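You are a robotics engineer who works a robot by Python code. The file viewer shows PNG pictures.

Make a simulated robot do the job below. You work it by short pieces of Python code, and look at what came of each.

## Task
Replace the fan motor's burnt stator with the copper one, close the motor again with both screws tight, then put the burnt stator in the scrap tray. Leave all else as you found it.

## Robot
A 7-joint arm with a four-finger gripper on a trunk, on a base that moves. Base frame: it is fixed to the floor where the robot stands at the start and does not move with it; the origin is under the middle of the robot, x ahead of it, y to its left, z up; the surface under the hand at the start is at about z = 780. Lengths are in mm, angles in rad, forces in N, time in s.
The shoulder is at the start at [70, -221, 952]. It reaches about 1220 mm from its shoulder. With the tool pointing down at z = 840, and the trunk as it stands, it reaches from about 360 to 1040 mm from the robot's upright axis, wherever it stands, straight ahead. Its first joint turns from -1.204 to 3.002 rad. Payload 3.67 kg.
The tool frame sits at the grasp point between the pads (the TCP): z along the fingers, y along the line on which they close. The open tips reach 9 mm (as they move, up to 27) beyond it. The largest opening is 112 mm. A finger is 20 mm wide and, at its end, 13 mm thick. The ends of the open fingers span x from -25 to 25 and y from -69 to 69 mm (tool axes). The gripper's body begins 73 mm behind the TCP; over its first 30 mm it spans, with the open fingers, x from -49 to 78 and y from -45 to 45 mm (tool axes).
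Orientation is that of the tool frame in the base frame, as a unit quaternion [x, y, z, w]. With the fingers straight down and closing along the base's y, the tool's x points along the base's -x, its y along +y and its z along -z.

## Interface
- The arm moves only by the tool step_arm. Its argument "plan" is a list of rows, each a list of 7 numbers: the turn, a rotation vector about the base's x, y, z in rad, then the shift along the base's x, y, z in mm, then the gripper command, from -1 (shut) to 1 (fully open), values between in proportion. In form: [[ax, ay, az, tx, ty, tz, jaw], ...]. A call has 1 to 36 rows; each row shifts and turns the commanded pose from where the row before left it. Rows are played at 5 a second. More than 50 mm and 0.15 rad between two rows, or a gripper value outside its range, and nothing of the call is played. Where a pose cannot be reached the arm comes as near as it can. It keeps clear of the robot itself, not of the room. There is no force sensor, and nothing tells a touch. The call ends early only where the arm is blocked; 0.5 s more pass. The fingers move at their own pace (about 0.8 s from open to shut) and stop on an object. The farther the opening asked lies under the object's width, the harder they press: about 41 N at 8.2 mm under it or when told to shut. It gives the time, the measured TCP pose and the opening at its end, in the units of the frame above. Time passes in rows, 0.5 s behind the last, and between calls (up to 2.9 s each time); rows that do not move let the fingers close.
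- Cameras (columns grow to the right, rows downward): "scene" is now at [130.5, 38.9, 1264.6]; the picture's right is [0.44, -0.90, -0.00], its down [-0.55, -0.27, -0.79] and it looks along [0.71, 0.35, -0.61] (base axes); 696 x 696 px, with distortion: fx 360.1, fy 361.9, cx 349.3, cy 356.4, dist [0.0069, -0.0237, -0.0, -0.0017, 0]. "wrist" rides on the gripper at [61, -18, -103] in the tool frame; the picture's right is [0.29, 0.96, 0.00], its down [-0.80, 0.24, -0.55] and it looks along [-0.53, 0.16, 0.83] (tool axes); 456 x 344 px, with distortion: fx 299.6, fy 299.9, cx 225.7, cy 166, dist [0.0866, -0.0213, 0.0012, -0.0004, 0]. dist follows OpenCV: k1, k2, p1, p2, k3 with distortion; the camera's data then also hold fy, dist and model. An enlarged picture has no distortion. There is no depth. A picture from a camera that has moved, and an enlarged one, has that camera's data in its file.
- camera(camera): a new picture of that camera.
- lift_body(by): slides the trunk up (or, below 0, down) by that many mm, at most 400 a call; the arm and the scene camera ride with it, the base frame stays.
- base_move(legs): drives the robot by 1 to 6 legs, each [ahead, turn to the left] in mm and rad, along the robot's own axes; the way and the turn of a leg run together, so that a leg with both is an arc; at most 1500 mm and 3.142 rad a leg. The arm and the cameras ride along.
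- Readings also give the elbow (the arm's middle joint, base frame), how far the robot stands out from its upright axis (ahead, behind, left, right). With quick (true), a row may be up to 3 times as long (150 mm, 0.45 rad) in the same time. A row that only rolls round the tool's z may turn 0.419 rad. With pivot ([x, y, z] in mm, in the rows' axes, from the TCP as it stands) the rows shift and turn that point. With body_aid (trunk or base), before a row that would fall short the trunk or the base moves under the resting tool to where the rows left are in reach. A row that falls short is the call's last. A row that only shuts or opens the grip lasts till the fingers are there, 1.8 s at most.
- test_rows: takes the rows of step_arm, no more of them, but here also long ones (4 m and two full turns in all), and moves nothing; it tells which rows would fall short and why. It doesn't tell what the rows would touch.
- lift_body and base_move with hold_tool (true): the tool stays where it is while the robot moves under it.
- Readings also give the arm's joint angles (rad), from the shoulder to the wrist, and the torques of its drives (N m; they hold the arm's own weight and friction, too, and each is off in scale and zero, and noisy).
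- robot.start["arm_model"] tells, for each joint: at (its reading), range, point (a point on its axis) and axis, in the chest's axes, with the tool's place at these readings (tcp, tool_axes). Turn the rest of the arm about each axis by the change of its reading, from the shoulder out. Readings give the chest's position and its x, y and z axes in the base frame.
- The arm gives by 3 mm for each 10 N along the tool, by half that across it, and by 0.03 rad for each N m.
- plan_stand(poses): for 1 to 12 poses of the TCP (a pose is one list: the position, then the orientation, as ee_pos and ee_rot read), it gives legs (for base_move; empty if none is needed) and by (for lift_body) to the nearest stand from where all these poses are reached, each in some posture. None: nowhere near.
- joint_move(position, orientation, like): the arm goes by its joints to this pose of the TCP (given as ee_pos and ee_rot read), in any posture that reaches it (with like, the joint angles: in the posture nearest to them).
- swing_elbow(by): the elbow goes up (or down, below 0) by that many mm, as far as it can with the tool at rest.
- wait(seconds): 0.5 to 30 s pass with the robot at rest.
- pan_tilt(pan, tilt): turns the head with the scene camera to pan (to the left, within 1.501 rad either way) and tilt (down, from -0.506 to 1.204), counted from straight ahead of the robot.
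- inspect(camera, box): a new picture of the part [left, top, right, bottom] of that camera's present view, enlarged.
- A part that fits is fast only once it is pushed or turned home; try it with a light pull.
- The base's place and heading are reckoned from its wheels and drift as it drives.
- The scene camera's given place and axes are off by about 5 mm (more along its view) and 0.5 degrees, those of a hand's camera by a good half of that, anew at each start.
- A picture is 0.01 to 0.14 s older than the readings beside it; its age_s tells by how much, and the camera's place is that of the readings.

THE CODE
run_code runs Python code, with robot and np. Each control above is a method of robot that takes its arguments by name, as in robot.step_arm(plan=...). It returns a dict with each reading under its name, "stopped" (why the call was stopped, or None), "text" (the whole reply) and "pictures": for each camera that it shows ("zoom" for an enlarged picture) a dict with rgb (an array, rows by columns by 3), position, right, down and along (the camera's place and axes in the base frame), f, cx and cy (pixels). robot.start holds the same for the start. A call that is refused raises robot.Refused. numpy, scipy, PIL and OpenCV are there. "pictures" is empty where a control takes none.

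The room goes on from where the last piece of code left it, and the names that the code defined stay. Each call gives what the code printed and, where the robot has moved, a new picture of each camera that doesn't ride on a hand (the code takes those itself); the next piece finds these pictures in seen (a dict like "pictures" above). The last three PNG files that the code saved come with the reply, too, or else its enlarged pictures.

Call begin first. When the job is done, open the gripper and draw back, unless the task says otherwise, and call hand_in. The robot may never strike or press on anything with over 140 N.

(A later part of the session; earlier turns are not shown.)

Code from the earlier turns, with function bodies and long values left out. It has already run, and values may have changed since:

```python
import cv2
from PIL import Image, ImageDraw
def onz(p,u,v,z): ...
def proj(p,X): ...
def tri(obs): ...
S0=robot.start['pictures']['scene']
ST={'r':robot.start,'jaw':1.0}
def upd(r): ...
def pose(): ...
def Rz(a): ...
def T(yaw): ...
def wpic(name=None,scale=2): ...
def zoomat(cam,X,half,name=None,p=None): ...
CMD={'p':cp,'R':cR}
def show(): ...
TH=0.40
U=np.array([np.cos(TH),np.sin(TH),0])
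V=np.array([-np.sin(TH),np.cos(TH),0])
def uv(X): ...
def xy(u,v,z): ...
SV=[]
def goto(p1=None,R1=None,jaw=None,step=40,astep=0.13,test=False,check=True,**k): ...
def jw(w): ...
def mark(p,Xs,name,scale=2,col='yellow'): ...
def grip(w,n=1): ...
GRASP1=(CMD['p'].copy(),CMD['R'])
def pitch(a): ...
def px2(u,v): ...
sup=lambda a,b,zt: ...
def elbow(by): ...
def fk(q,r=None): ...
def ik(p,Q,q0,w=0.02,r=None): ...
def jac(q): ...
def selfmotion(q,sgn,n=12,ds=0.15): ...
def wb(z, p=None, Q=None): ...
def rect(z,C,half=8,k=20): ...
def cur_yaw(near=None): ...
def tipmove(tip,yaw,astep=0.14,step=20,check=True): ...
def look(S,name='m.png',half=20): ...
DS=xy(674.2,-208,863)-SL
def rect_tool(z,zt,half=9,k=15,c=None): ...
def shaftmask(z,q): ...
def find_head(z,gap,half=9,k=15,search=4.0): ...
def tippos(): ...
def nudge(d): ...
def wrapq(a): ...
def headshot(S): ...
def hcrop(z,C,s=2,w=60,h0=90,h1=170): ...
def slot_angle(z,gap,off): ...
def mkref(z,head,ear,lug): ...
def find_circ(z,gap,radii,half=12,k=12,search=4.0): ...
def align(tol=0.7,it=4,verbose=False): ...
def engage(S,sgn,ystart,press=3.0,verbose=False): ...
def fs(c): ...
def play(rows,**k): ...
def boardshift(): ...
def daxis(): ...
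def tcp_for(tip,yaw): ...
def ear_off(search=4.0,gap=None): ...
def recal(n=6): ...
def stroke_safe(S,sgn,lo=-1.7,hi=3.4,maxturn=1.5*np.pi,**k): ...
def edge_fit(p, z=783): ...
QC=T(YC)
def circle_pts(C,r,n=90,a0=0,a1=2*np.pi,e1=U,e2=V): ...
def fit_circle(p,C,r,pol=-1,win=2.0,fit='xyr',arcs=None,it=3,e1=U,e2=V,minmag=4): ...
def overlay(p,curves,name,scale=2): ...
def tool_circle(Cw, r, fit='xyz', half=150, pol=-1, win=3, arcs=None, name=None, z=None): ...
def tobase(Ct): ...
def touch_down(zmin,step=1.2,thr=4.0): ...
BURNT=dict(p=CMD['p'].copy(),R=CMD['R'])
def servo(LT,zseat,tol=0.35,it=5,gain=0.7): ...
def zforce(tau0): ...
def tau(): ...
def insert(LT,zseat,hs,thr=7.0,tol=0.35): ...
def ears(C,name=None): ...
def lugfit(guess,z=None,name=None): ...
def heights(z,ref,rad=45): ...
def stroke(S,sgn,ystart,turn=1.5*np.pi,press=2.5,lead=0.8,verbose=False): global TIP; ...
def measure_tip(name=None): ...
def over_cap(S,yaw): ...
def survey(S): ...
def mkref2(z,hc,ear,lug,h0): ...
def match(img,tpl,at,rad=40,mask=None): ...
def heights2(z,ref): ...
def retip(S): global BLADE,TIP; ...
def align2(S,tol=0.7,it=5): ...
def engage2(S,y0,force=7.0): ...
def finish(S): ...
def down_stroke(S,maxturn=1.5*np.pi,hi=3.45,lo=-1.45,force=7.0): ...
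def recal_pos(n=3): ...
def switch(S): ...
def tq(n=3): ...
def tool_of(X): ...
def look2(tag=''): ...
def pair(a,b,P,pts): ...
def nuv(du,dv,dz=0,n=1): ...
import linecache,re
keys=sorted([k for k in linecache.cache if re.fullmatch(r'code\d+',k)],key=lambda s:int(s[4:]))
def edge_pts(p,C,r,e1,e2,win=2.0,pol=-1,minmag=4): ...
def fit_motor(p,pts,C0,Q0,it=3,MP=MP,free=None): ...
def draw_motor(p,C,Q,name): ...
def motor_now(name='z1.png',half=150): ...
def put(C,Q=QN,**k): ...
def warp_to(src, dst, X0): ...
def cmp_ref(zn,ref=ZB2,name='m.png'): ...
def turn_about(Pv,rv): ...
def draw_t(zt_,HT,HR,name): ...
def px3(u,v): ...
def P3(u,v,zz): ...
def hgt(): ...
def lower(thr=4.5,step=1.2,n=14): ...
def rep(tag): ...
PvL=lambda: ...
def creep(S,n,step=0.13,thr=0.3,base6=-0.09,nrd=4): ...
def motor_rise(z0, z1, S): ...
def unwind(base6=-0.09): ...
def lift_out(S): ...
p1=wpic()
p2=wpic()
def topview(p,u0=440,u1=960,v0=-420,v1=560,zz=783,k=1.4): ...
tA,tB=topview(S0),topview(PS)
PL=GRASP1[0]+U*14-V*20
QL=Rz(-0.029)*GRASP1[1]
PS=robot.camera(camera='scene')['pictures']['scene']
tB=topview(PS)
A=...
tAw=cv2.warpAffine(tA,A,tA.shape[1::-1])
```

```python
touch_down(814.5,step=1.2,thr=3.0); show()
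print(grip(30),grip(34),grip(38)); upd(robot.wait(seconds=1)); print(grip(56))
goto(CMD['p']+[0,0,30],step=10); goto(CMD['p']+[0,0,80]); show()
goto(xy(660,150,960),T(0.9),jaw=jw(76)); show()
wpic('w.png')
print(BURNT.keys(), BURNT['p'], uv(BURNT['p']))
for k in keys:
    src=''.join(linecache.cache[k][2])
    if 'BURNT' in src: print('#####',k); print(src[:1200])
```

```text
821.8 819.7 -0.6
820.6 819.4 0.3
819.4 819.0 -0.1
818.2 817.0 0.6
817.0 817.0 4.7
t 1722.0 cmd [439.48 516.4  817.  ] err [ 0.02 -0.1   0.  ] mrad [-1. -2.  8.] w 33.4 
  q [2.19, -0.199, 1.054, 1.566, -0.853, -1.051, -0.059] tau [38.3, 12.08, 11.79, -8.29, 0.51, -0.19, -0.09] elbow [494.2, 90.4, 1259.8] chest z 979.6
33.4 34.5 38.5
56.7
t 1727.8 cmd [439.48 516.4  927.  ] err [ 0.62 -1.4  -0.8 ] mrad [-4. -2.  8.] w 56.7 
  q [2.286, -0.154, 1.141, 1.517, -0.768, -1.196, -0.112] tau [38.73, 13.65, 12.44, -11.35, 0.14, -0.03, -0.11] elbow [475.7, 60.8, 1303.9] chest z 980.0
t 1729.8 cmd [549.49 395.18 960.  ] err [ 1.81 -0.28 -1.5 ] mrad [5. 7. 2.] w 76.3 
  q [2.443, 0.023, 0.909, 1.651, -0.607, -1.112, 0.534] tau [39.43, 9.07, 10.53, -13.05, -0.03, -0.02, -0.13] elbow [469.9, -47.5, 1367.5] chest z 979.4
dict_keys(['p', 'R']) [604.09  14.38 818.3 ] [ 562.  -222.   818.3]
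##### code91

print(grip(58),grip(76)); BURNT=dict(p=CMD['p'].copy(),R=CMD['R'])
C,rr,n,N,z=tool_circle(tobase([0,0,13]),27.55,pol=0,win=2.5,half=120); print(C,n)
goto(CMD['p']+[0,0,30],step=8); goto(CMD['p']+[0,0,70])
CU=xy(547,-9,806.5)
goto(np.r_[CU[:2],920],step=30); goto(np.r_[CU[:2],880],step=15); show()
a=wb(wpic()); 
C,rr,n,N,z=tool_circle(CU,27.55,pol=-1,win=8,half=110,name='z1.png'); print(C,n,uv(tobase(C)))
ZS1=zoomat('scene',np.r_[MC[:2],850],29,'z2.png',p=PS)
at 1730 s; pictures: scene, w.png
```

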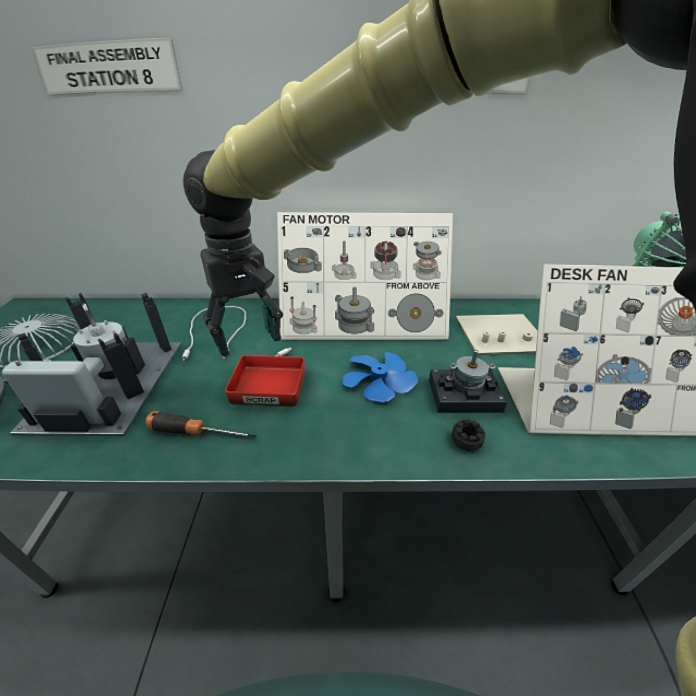

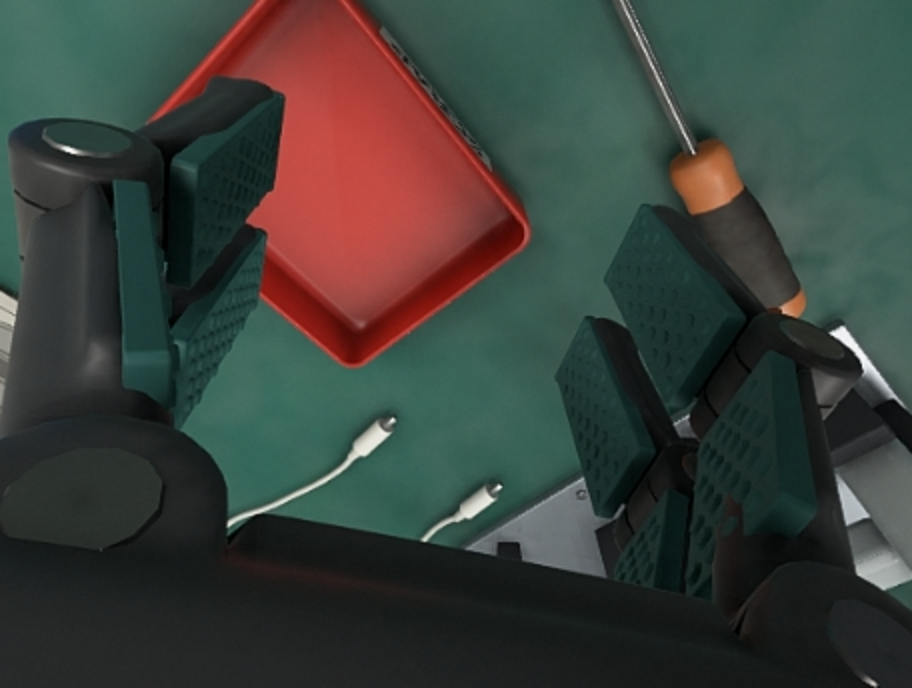

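```python
wt=wb(wpic(),*pose()); PS=robot.camera(camera='scene')['pictures']['scene']; ps_=dict(PS); ps_['position']=np.array(PS['position'])-DS
for s,w in [((226,390),(526,236)),((241,356),(352,365))]:
    X,r=tri([(ps_,*s),(wt,*px2(*w))]); print(uv(X),r)
TR=[onz(ps_,*s,811) for s in [(226,390),(298,392),(305,357),(241,356)]]; print([uv(x) for x in TR]); TRAY=np.mean(TR,0); print(uv(TRAY))
BS=onz(ps_,469,430,810); print(uv(BS))
goto(xy(600,0,960),T(0.0)); goto(np.r_[BS[:2],940],QC); show()
goto(np.r_[BS[:2],905],step=15); goto(np.r_[BS[:2],880],step=15); show(); recal(3)
goto(np.r_[BS[:2],875],QC); 
C,rr,n,N,z=tool_circle(np.r_[BS[:2],806],27.55,pol=0,win=8,half=110,name='z1.png'); print(C,rr,n,N,uv(tobase(C)))
```

```text
[669.97 208.82 819.99] [np.float64(0.3066063631859081), np.float64(0.30660636318586615)]
[778.82 202.08 818.47] [np.float64(0.2934106907323612), np.float64(0.29341069073244935)]
[array([679.69, 212.67, 811.  ]), array([669.35,  70.93, 811.  ]), array([780.63,  64.58, 811.  ]), array([788.76, 205.77, 811.  ])]
[729.61 138.49 811.  ]
[ 564.23 -235.69  810.  ]
t 1734.1 cmd [611.47   2.64 940.  ] err [1.43 0.56 1.  ] mrad [ 4. -5. -4.] w 76.3 
  q [2.932, 0.143, 0.11, 2.173, -0.229, -0.78, 1.784] tau [24.84, -3.79, 2.84, -13.0, -0.1, -0.05, -0.03] elbow [305.8, -202.2, 1476.3] chest z 979.7
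t 1735.9 cmd [611.47   2.64 880.  ] err [ 0.03 -0.64 -2.  ] mrad [-1. -4.  1.] w 76.3 
  q [2.84, 0.127, 0.098, 2.22, -0.255, -0.641, 1.798] tau [27.2, -4.29, 2.11, -10.46, 0.06, 0.16, -0.05] elbow [347.8, -177.7, 1460.1] chest z 980.0
recal [ 1.17 -0.24 -0.37] [-4.62 -0.94  0.4 ] sd [1.05 1.83 2.61] 3
[ 1.7   0.99 69.45] 27.55 142 180 [ 565.22 -233.98  805.55]
at 1736 s; pictures: scene, z1.png
```

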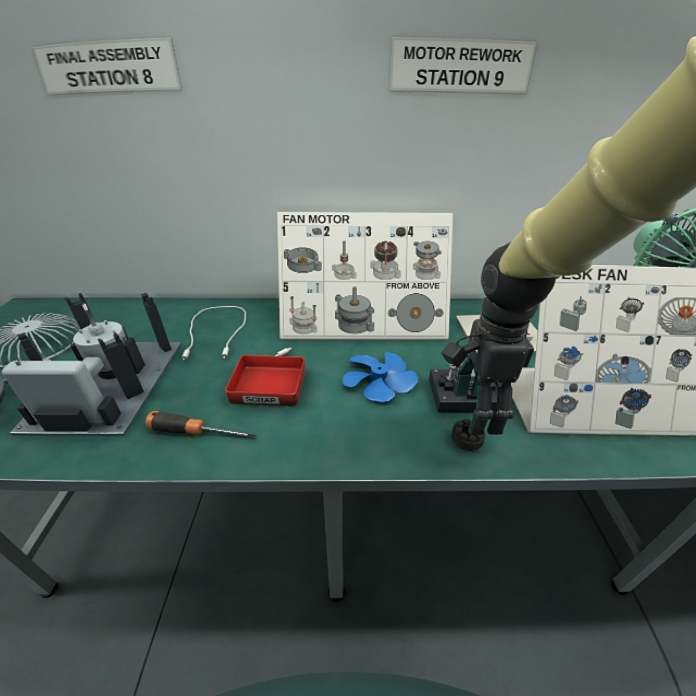

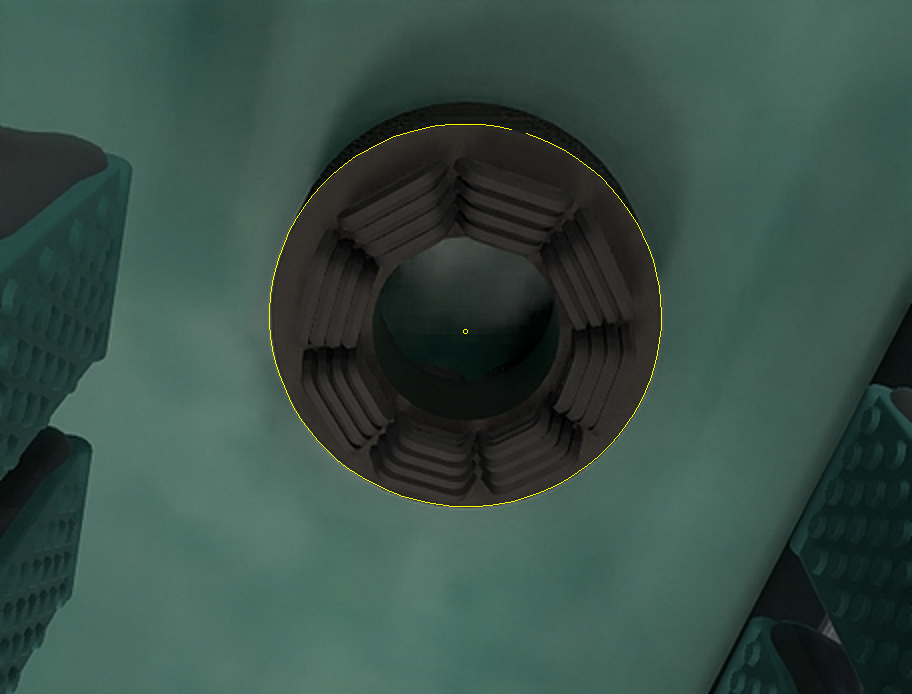

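```python
BS=tobase(C); TR=[onz(ps_,*s,819) for s in [(226,390),(298,392),(305,357),(241,356)]]; TRAY=np.mean(TR,0); print([uv(x) for x in TR],uv(TRAY))
goto(np.r_[BS[:2],840],step=12); 
C,rr,n,N,z=tool_circle(BS,27.55,pol=0,win=3,half=130); print(C,n); BS=tobase(C)
goto(np.r_[BS[:2],817],step=6); show()
C,rr,n,N,z=tool_circle(BS,27.55,pol=0,win=3,half=150); print(C,n)
if np.linalg.norm(C[:2])>1.2: nudge(CMD['R'].apply([C[0],C[1],0]))
print(grip(60),grip(52),grip(44)); ZG=pose()[0][2]
goto(CMD['p']+[0,0,15],step=5); show()
C,rr,n,N,z=tool_circle(tobase([0,0,11.5]),27.55,pol=0,win=3,half=150,name='z1.png'); print(C,n)
print(goto(np.r_[TRAY[:2],825],T(TH-0.025),test=True),'|',goto(np.r_[TRAY[:2],825],QC,test=True))
```

```text
[array([670.94, 208.95, 819.  ]), array([660.77,  69.55, 819.  ]), array([770.22,  63.3 , 819.  ]), array([778.22, 202.16, 819.  ])] [720.04 135.99 819.  ]
[ 0.28  0.1  34.74] 164
t 1738.9 cmd [611.71   4.89 817.  ] err [-1.31  0.81 -0.9 ] mrad [-2.  1.  1.] w 76.3 
  q [2.728, 0.106, 0.089, 2.239, -0.276, -0.517, 1.819] tau [30.41, -2.73, 1.85, -9.14, 0.12, 0.04, -0.03] elbow [394.0, -145.9, 1439.4] chest z 979.8
[-0.1  -0.07 11.28] 139
60.3 54.3 54.3
t 1742.4 cmd [611.71   4.89 832.  ] err [ 1.89 -1.09  1.  ] mrad [-2.  1.  1.] w 54.3 
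  q [2.758, 0.113, 0.091, 2.232, -0.265, -0.553, 1.81] tau [30.93, -3.5, 1.91, -10.66, -0.03, -0.03, -0.05] elbow [385.4, -155.1, 1446.1] chest z 979.7
[ 0.53 -0.29 10.7 ] 115
every row is in reach | every row is in reach
at 1742 s; pictures: scene, z1.png
```

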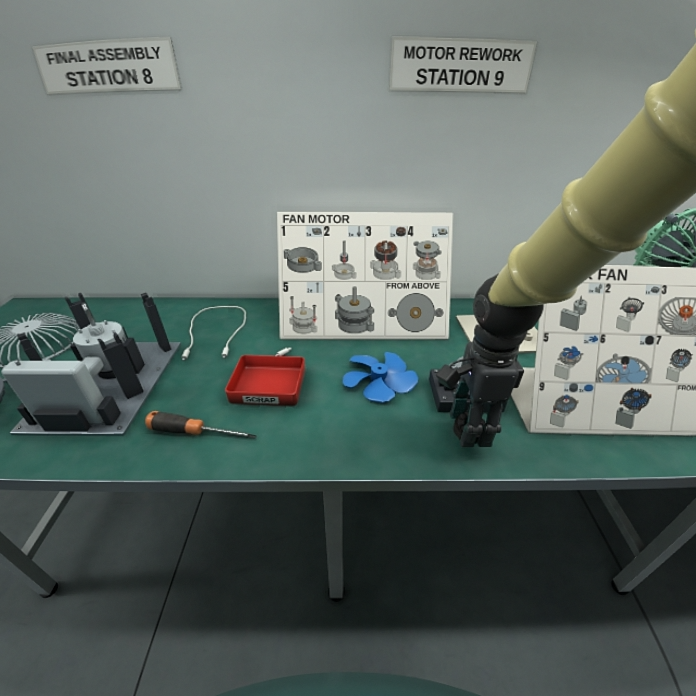

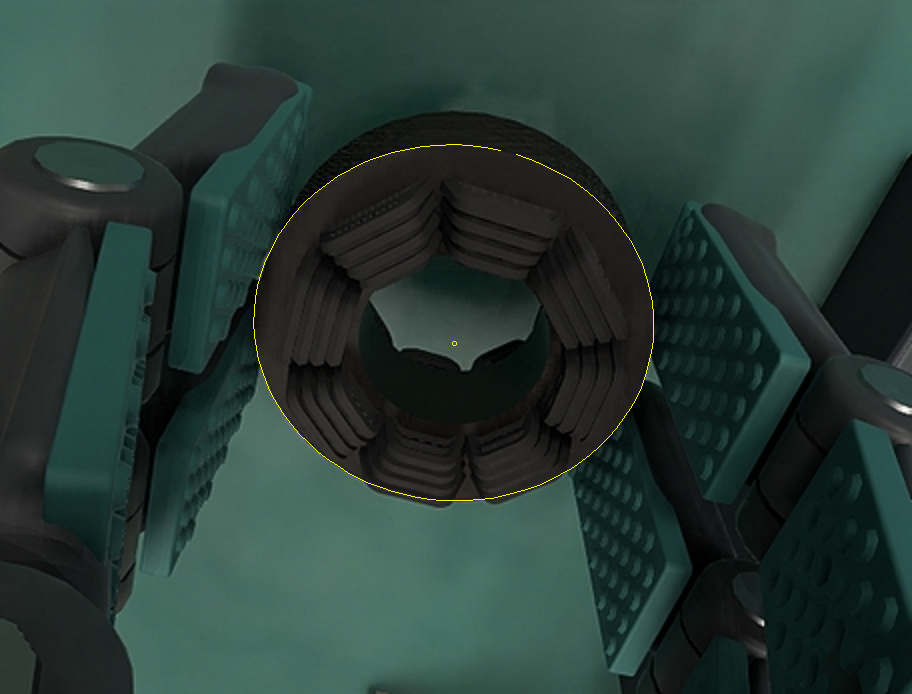

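```python
goto(CMD['p']+[0,0,75],step=20)
QT=T(TH-0.055)
goto(xy(570,-60,910),T(-0.3),step=25); goto(xy(640,100,905),QT,step=25); goto(np.r_[TRAY[:2],895],QT,step=20); goto(np.r_[TRAY[:2],865],step=12); show()
mark(wb(wpic(),*pose()),TR+[np.r_[TRAY[:2],785]],'w.png')
zoomat('scene',TRAY+[0,0,20],70,'z1.png');
```

```text
t 1750.2 cmd [610.24 405.65 865.  ] err [-0.54 -1.85 -0.1 ] mrad [-2. -0. -1.] w 54.3 
  q [2.372, -0.075, 0.73, 1.583, -0.538, -0.974, 0.955] tau [44.87, 11.56, 9.19, -13.65, 0.03, 0.04, -0.02] elbow [482.3, 10.3, 1334.8] chest z 979.2
at 1750 s; pictures: scene, w.png, z1.png
```

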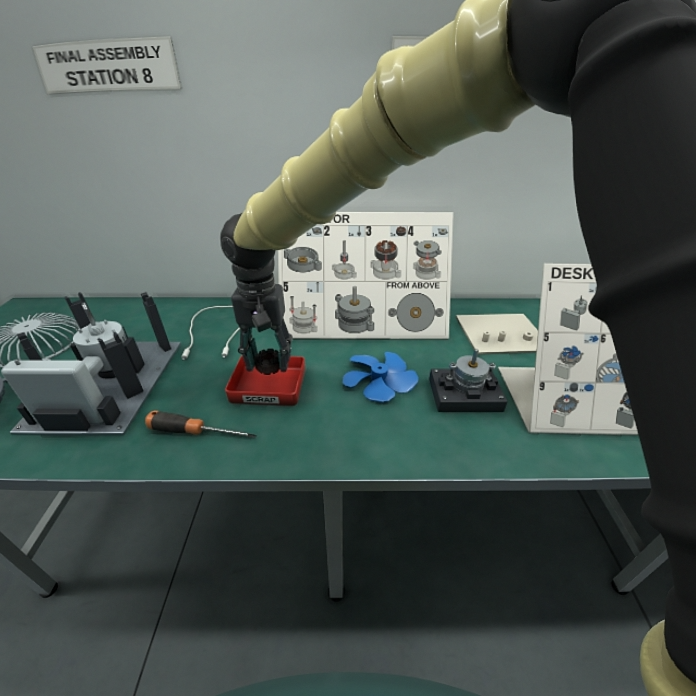

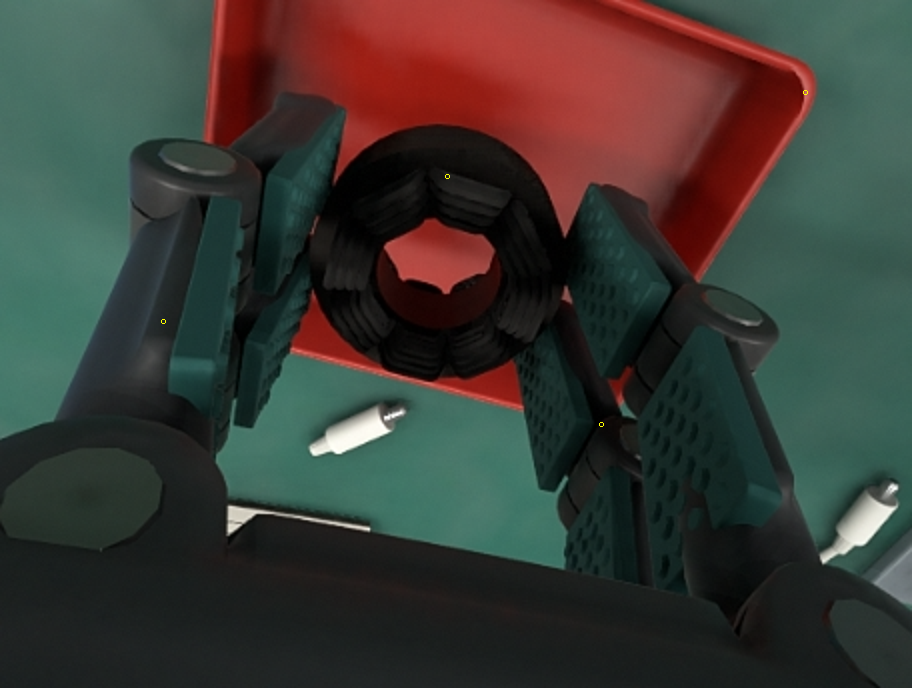

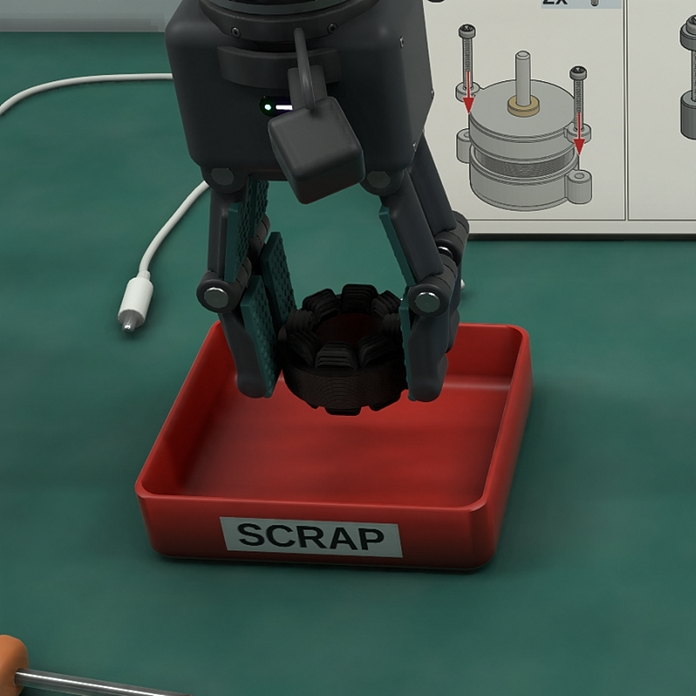

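```python
goto(np.r_[TRAY[:2]-U[:2]*3,826],step=8)
print(touch_down(815,step=1.2,thr=4.0)); show()
print(grip(54),grip(58),grip(70)); upd(robot.wait(seconds=1))
goto(CMD['p']+[0,0,40],step=10); goto(CMD['p']+[0,0,80],step=25); show()
wpic('w.png'); zoomat('scene',TRAY,55,'z1.png');
```

```text
824.8 825.1 -0.8
823.6 822.1 -0.3
822.4 821.8 -0.0
821.2 820.2 -0.4
820.0 819.0 0.6
818.8 818.8 1.8
817.6 818.8 5.4
True
t 1754.9 cmd [607.48 404.48 817.6 ] err [-0.48 -0.78  1.2 ] mrad [-2. -2. -1.] w 54.3 
  q [2.328, -0.098, 0.707, 1.602, -0.564, -0.908, 0.979] tau [41.43, 9.58, 6.83, -11.74, -0.1, 0.15, -0.14] elbow [492.7, 25.0, 1311.6] chest z 979.6
54.3 57.8 70.0
t 1761.1 cmd [607.48 404.48 937.6 ] err [-3.58  0.02 -1.1 ] mrad [-6. -1. -1.] w 70.0 
  q [2.435, -0.049, 0.778, 1.548, -0.51, -1.084, 0.944] tau [41.04, 10.61, 8.45, -14.55, 0.06, -0.05, -0.06] elbow [463.8, -9.7, 1359.3] chest z 980.2
at 1761 s; pictures: scene, w.png, z1.png
```

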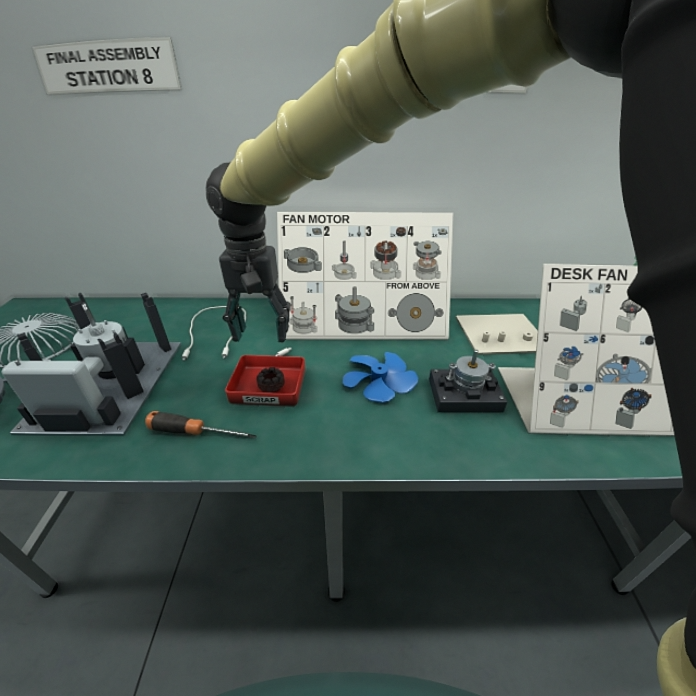

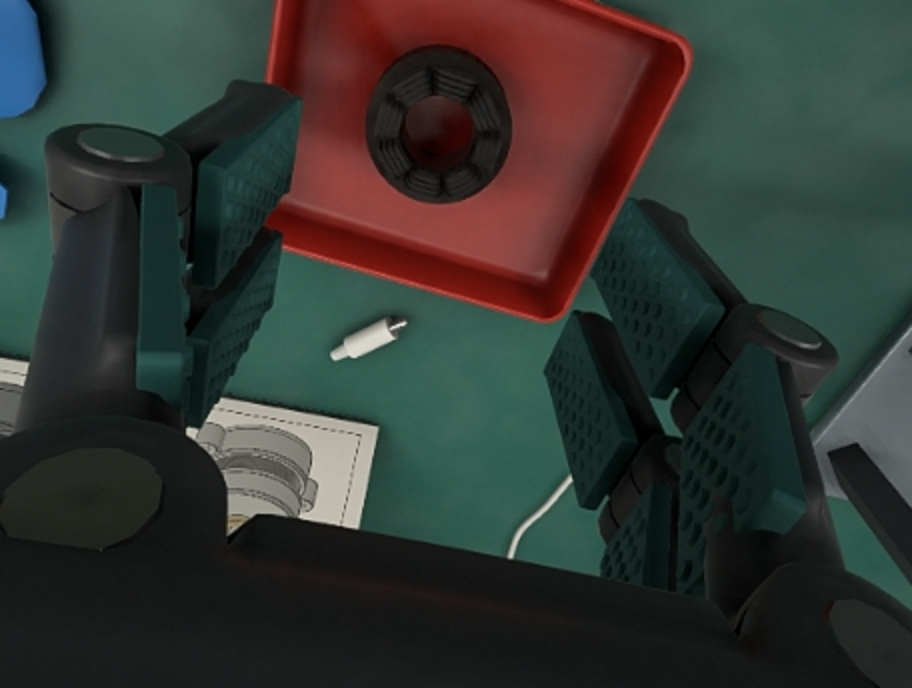

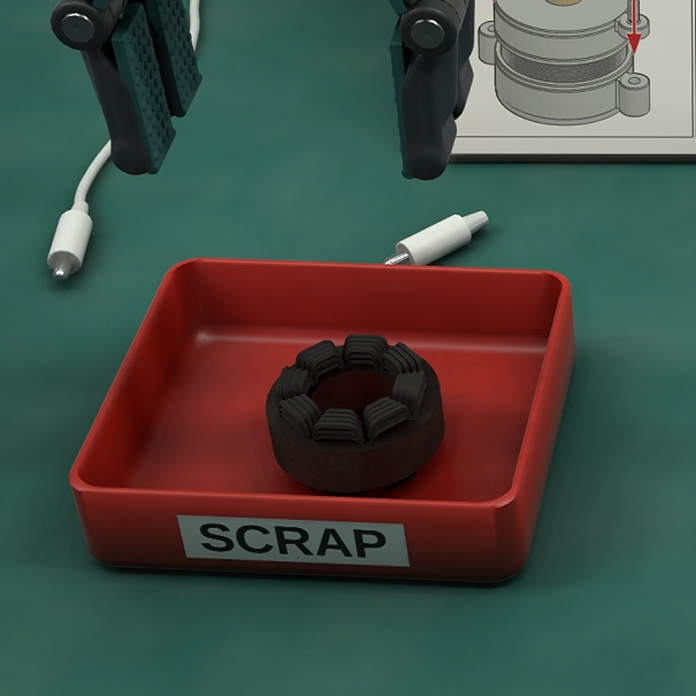

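```python
goto(xy(600,150,1030),T(0.9),jaw=1.0); goto(xy(400,-200,1080),T(2.4)); show()
upd(robot.wait(seconds=2))
PS=robot.camera(camera='scene')['pictures']['scene']
Image.fromarray(np.hstack([S0['rgb'],PS['rgb']])).save('m.png')
zoomat('scene',xy(683,-266,850)+DS,30,'z1.png',p=PS)
tA=topview(S0,u1=1100,v0=-700,v1=700,k=1.0); tB=topview(PS,u1=1100,v0=-700,v1=700,k=1.0)
Image.fromarray(np.vstack([tA,tB])).save('m2.png')
```

```text
t 1765.6 cmd [ 446.31  -28.44 1080.  ] err [ 0.09 -1.86  3.3 ] mrad [ 2. -5.  5.] w 112.2 
  q [2.63, 0.976, 1.253, 2.325, -0.768, -1.623, -0.764] tau [20.83, -17.67, 10.74, -11.94, 0.08, 0.06, -0.05] elbow [450.1, -510.5, 1252.4] chest z 980.0
at 1768 s; pictures: scene, m.png, z1.png, m2.png
```

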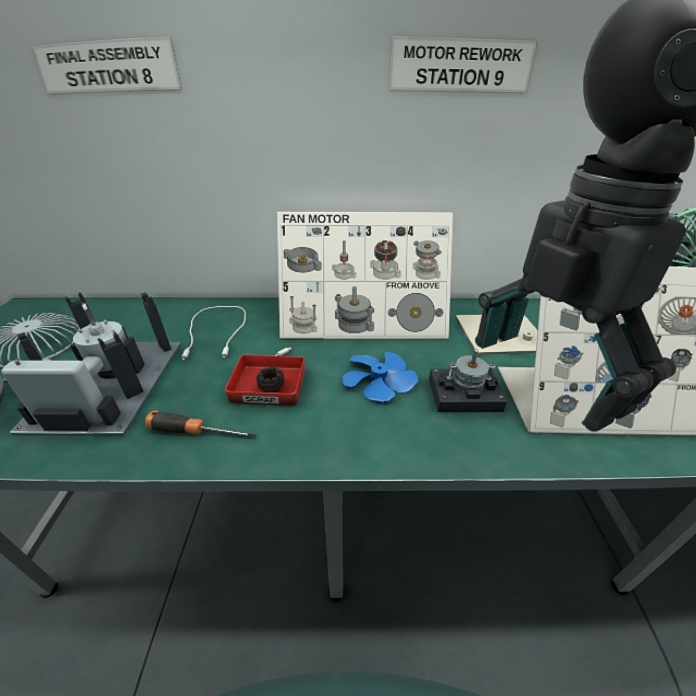

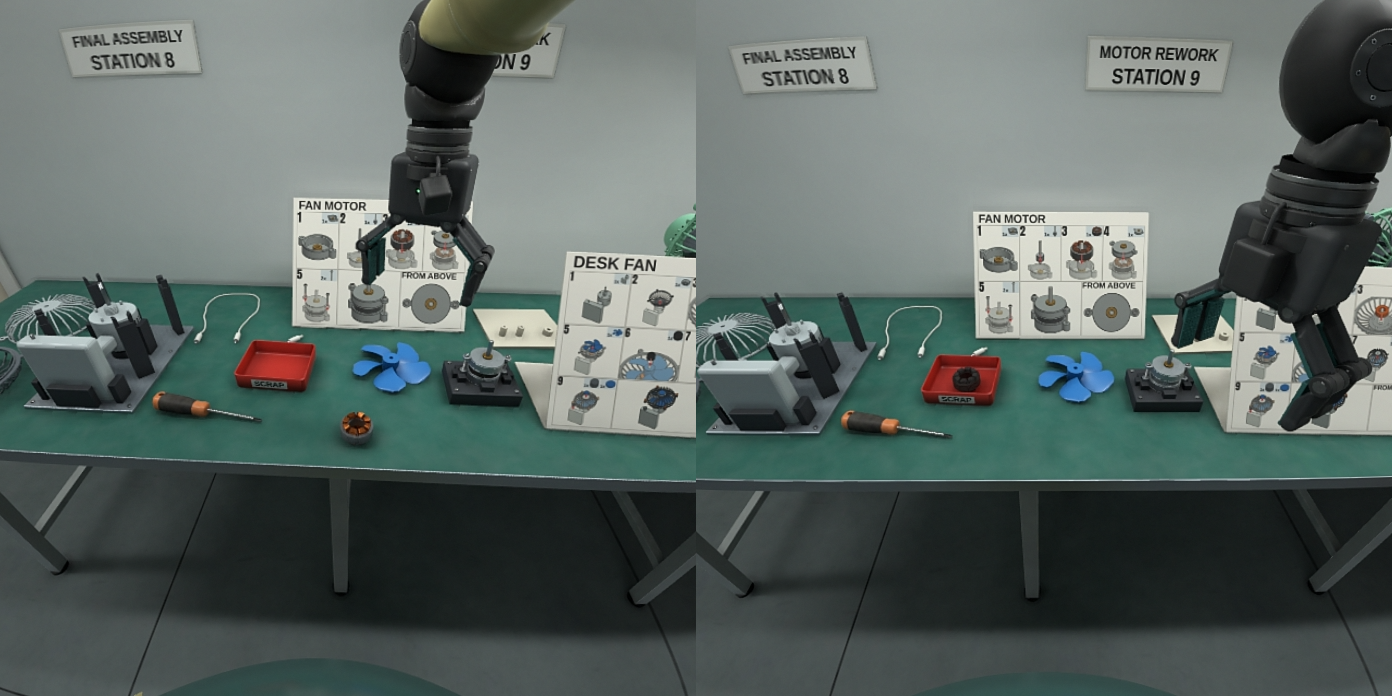

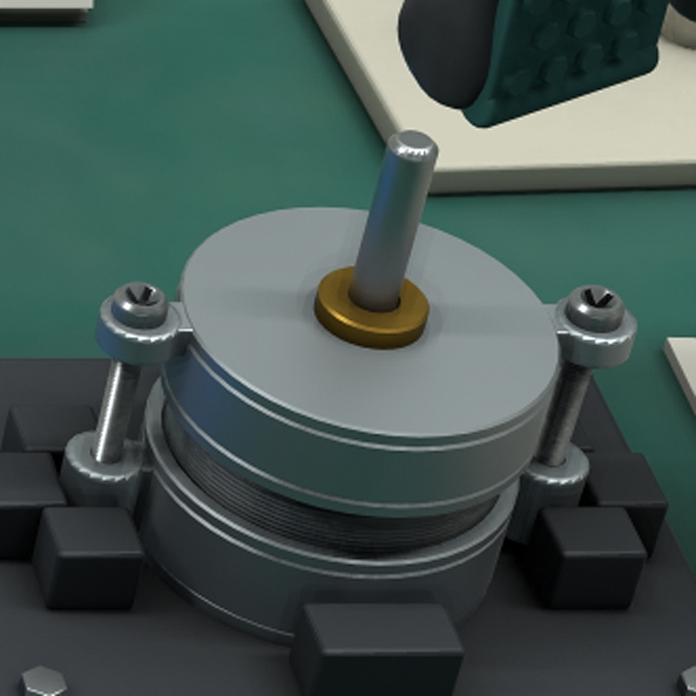

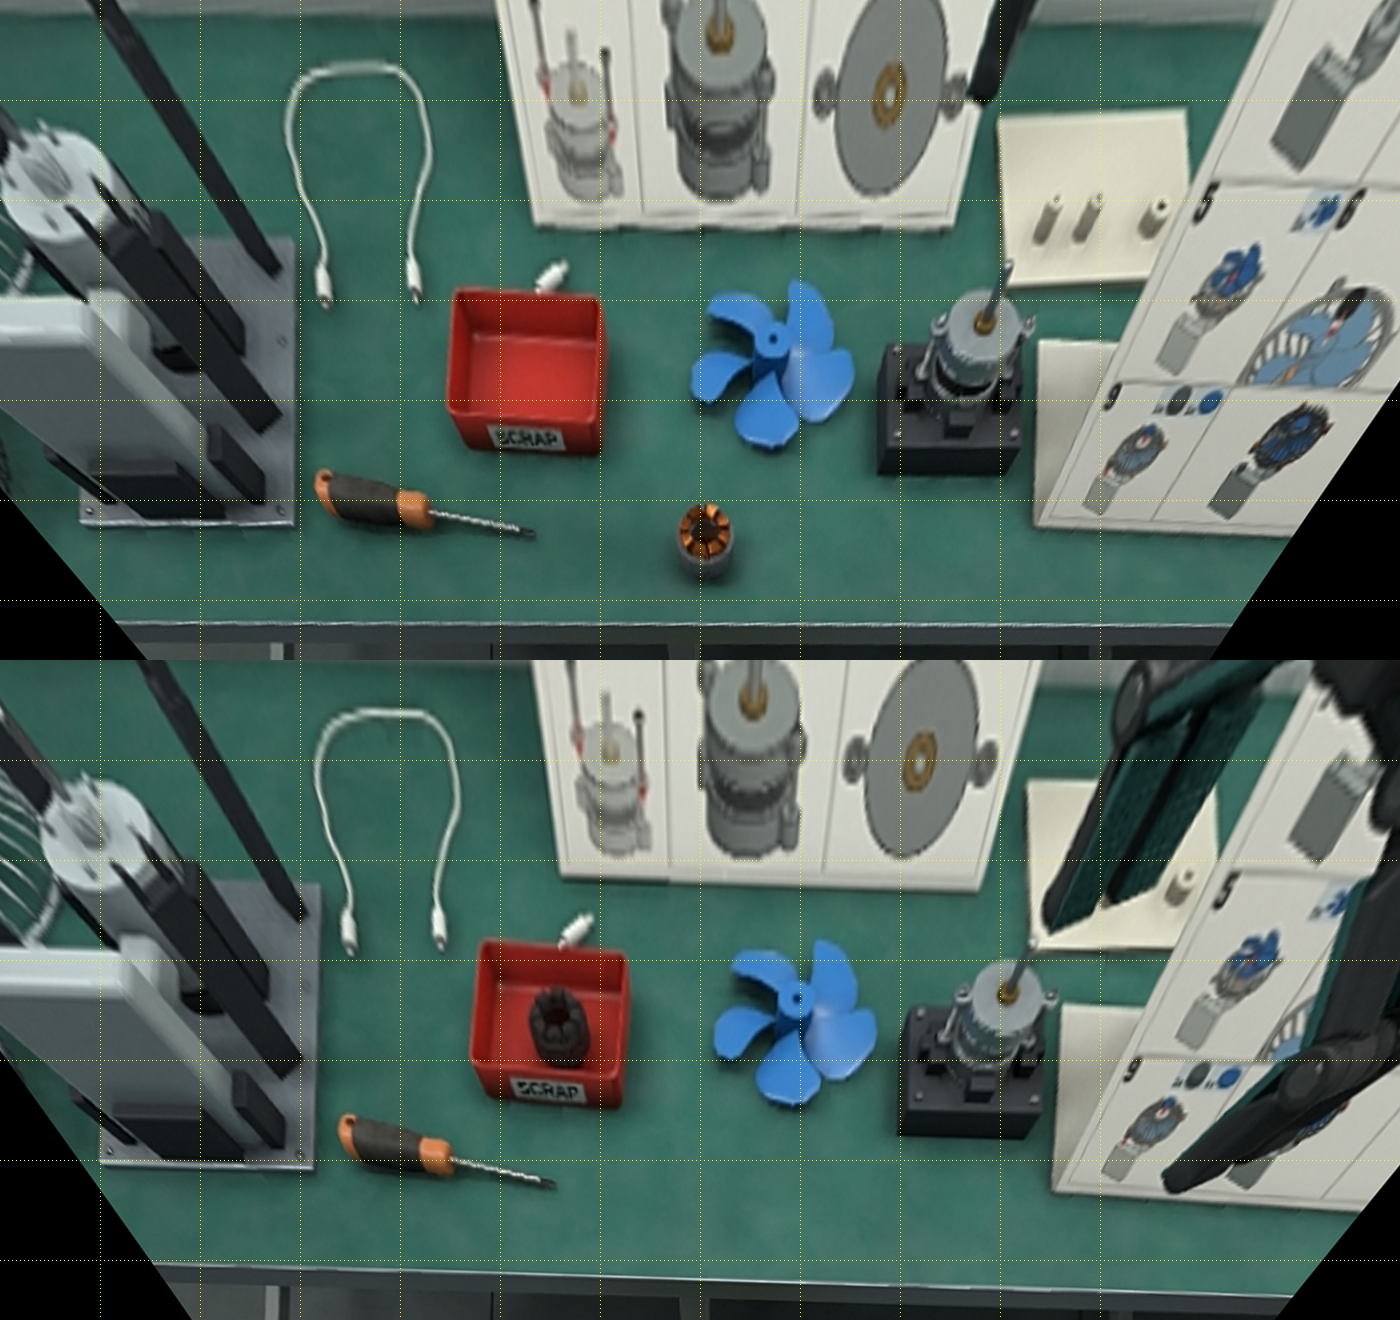

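Request:
hand_in()

```text
Handed in.
```

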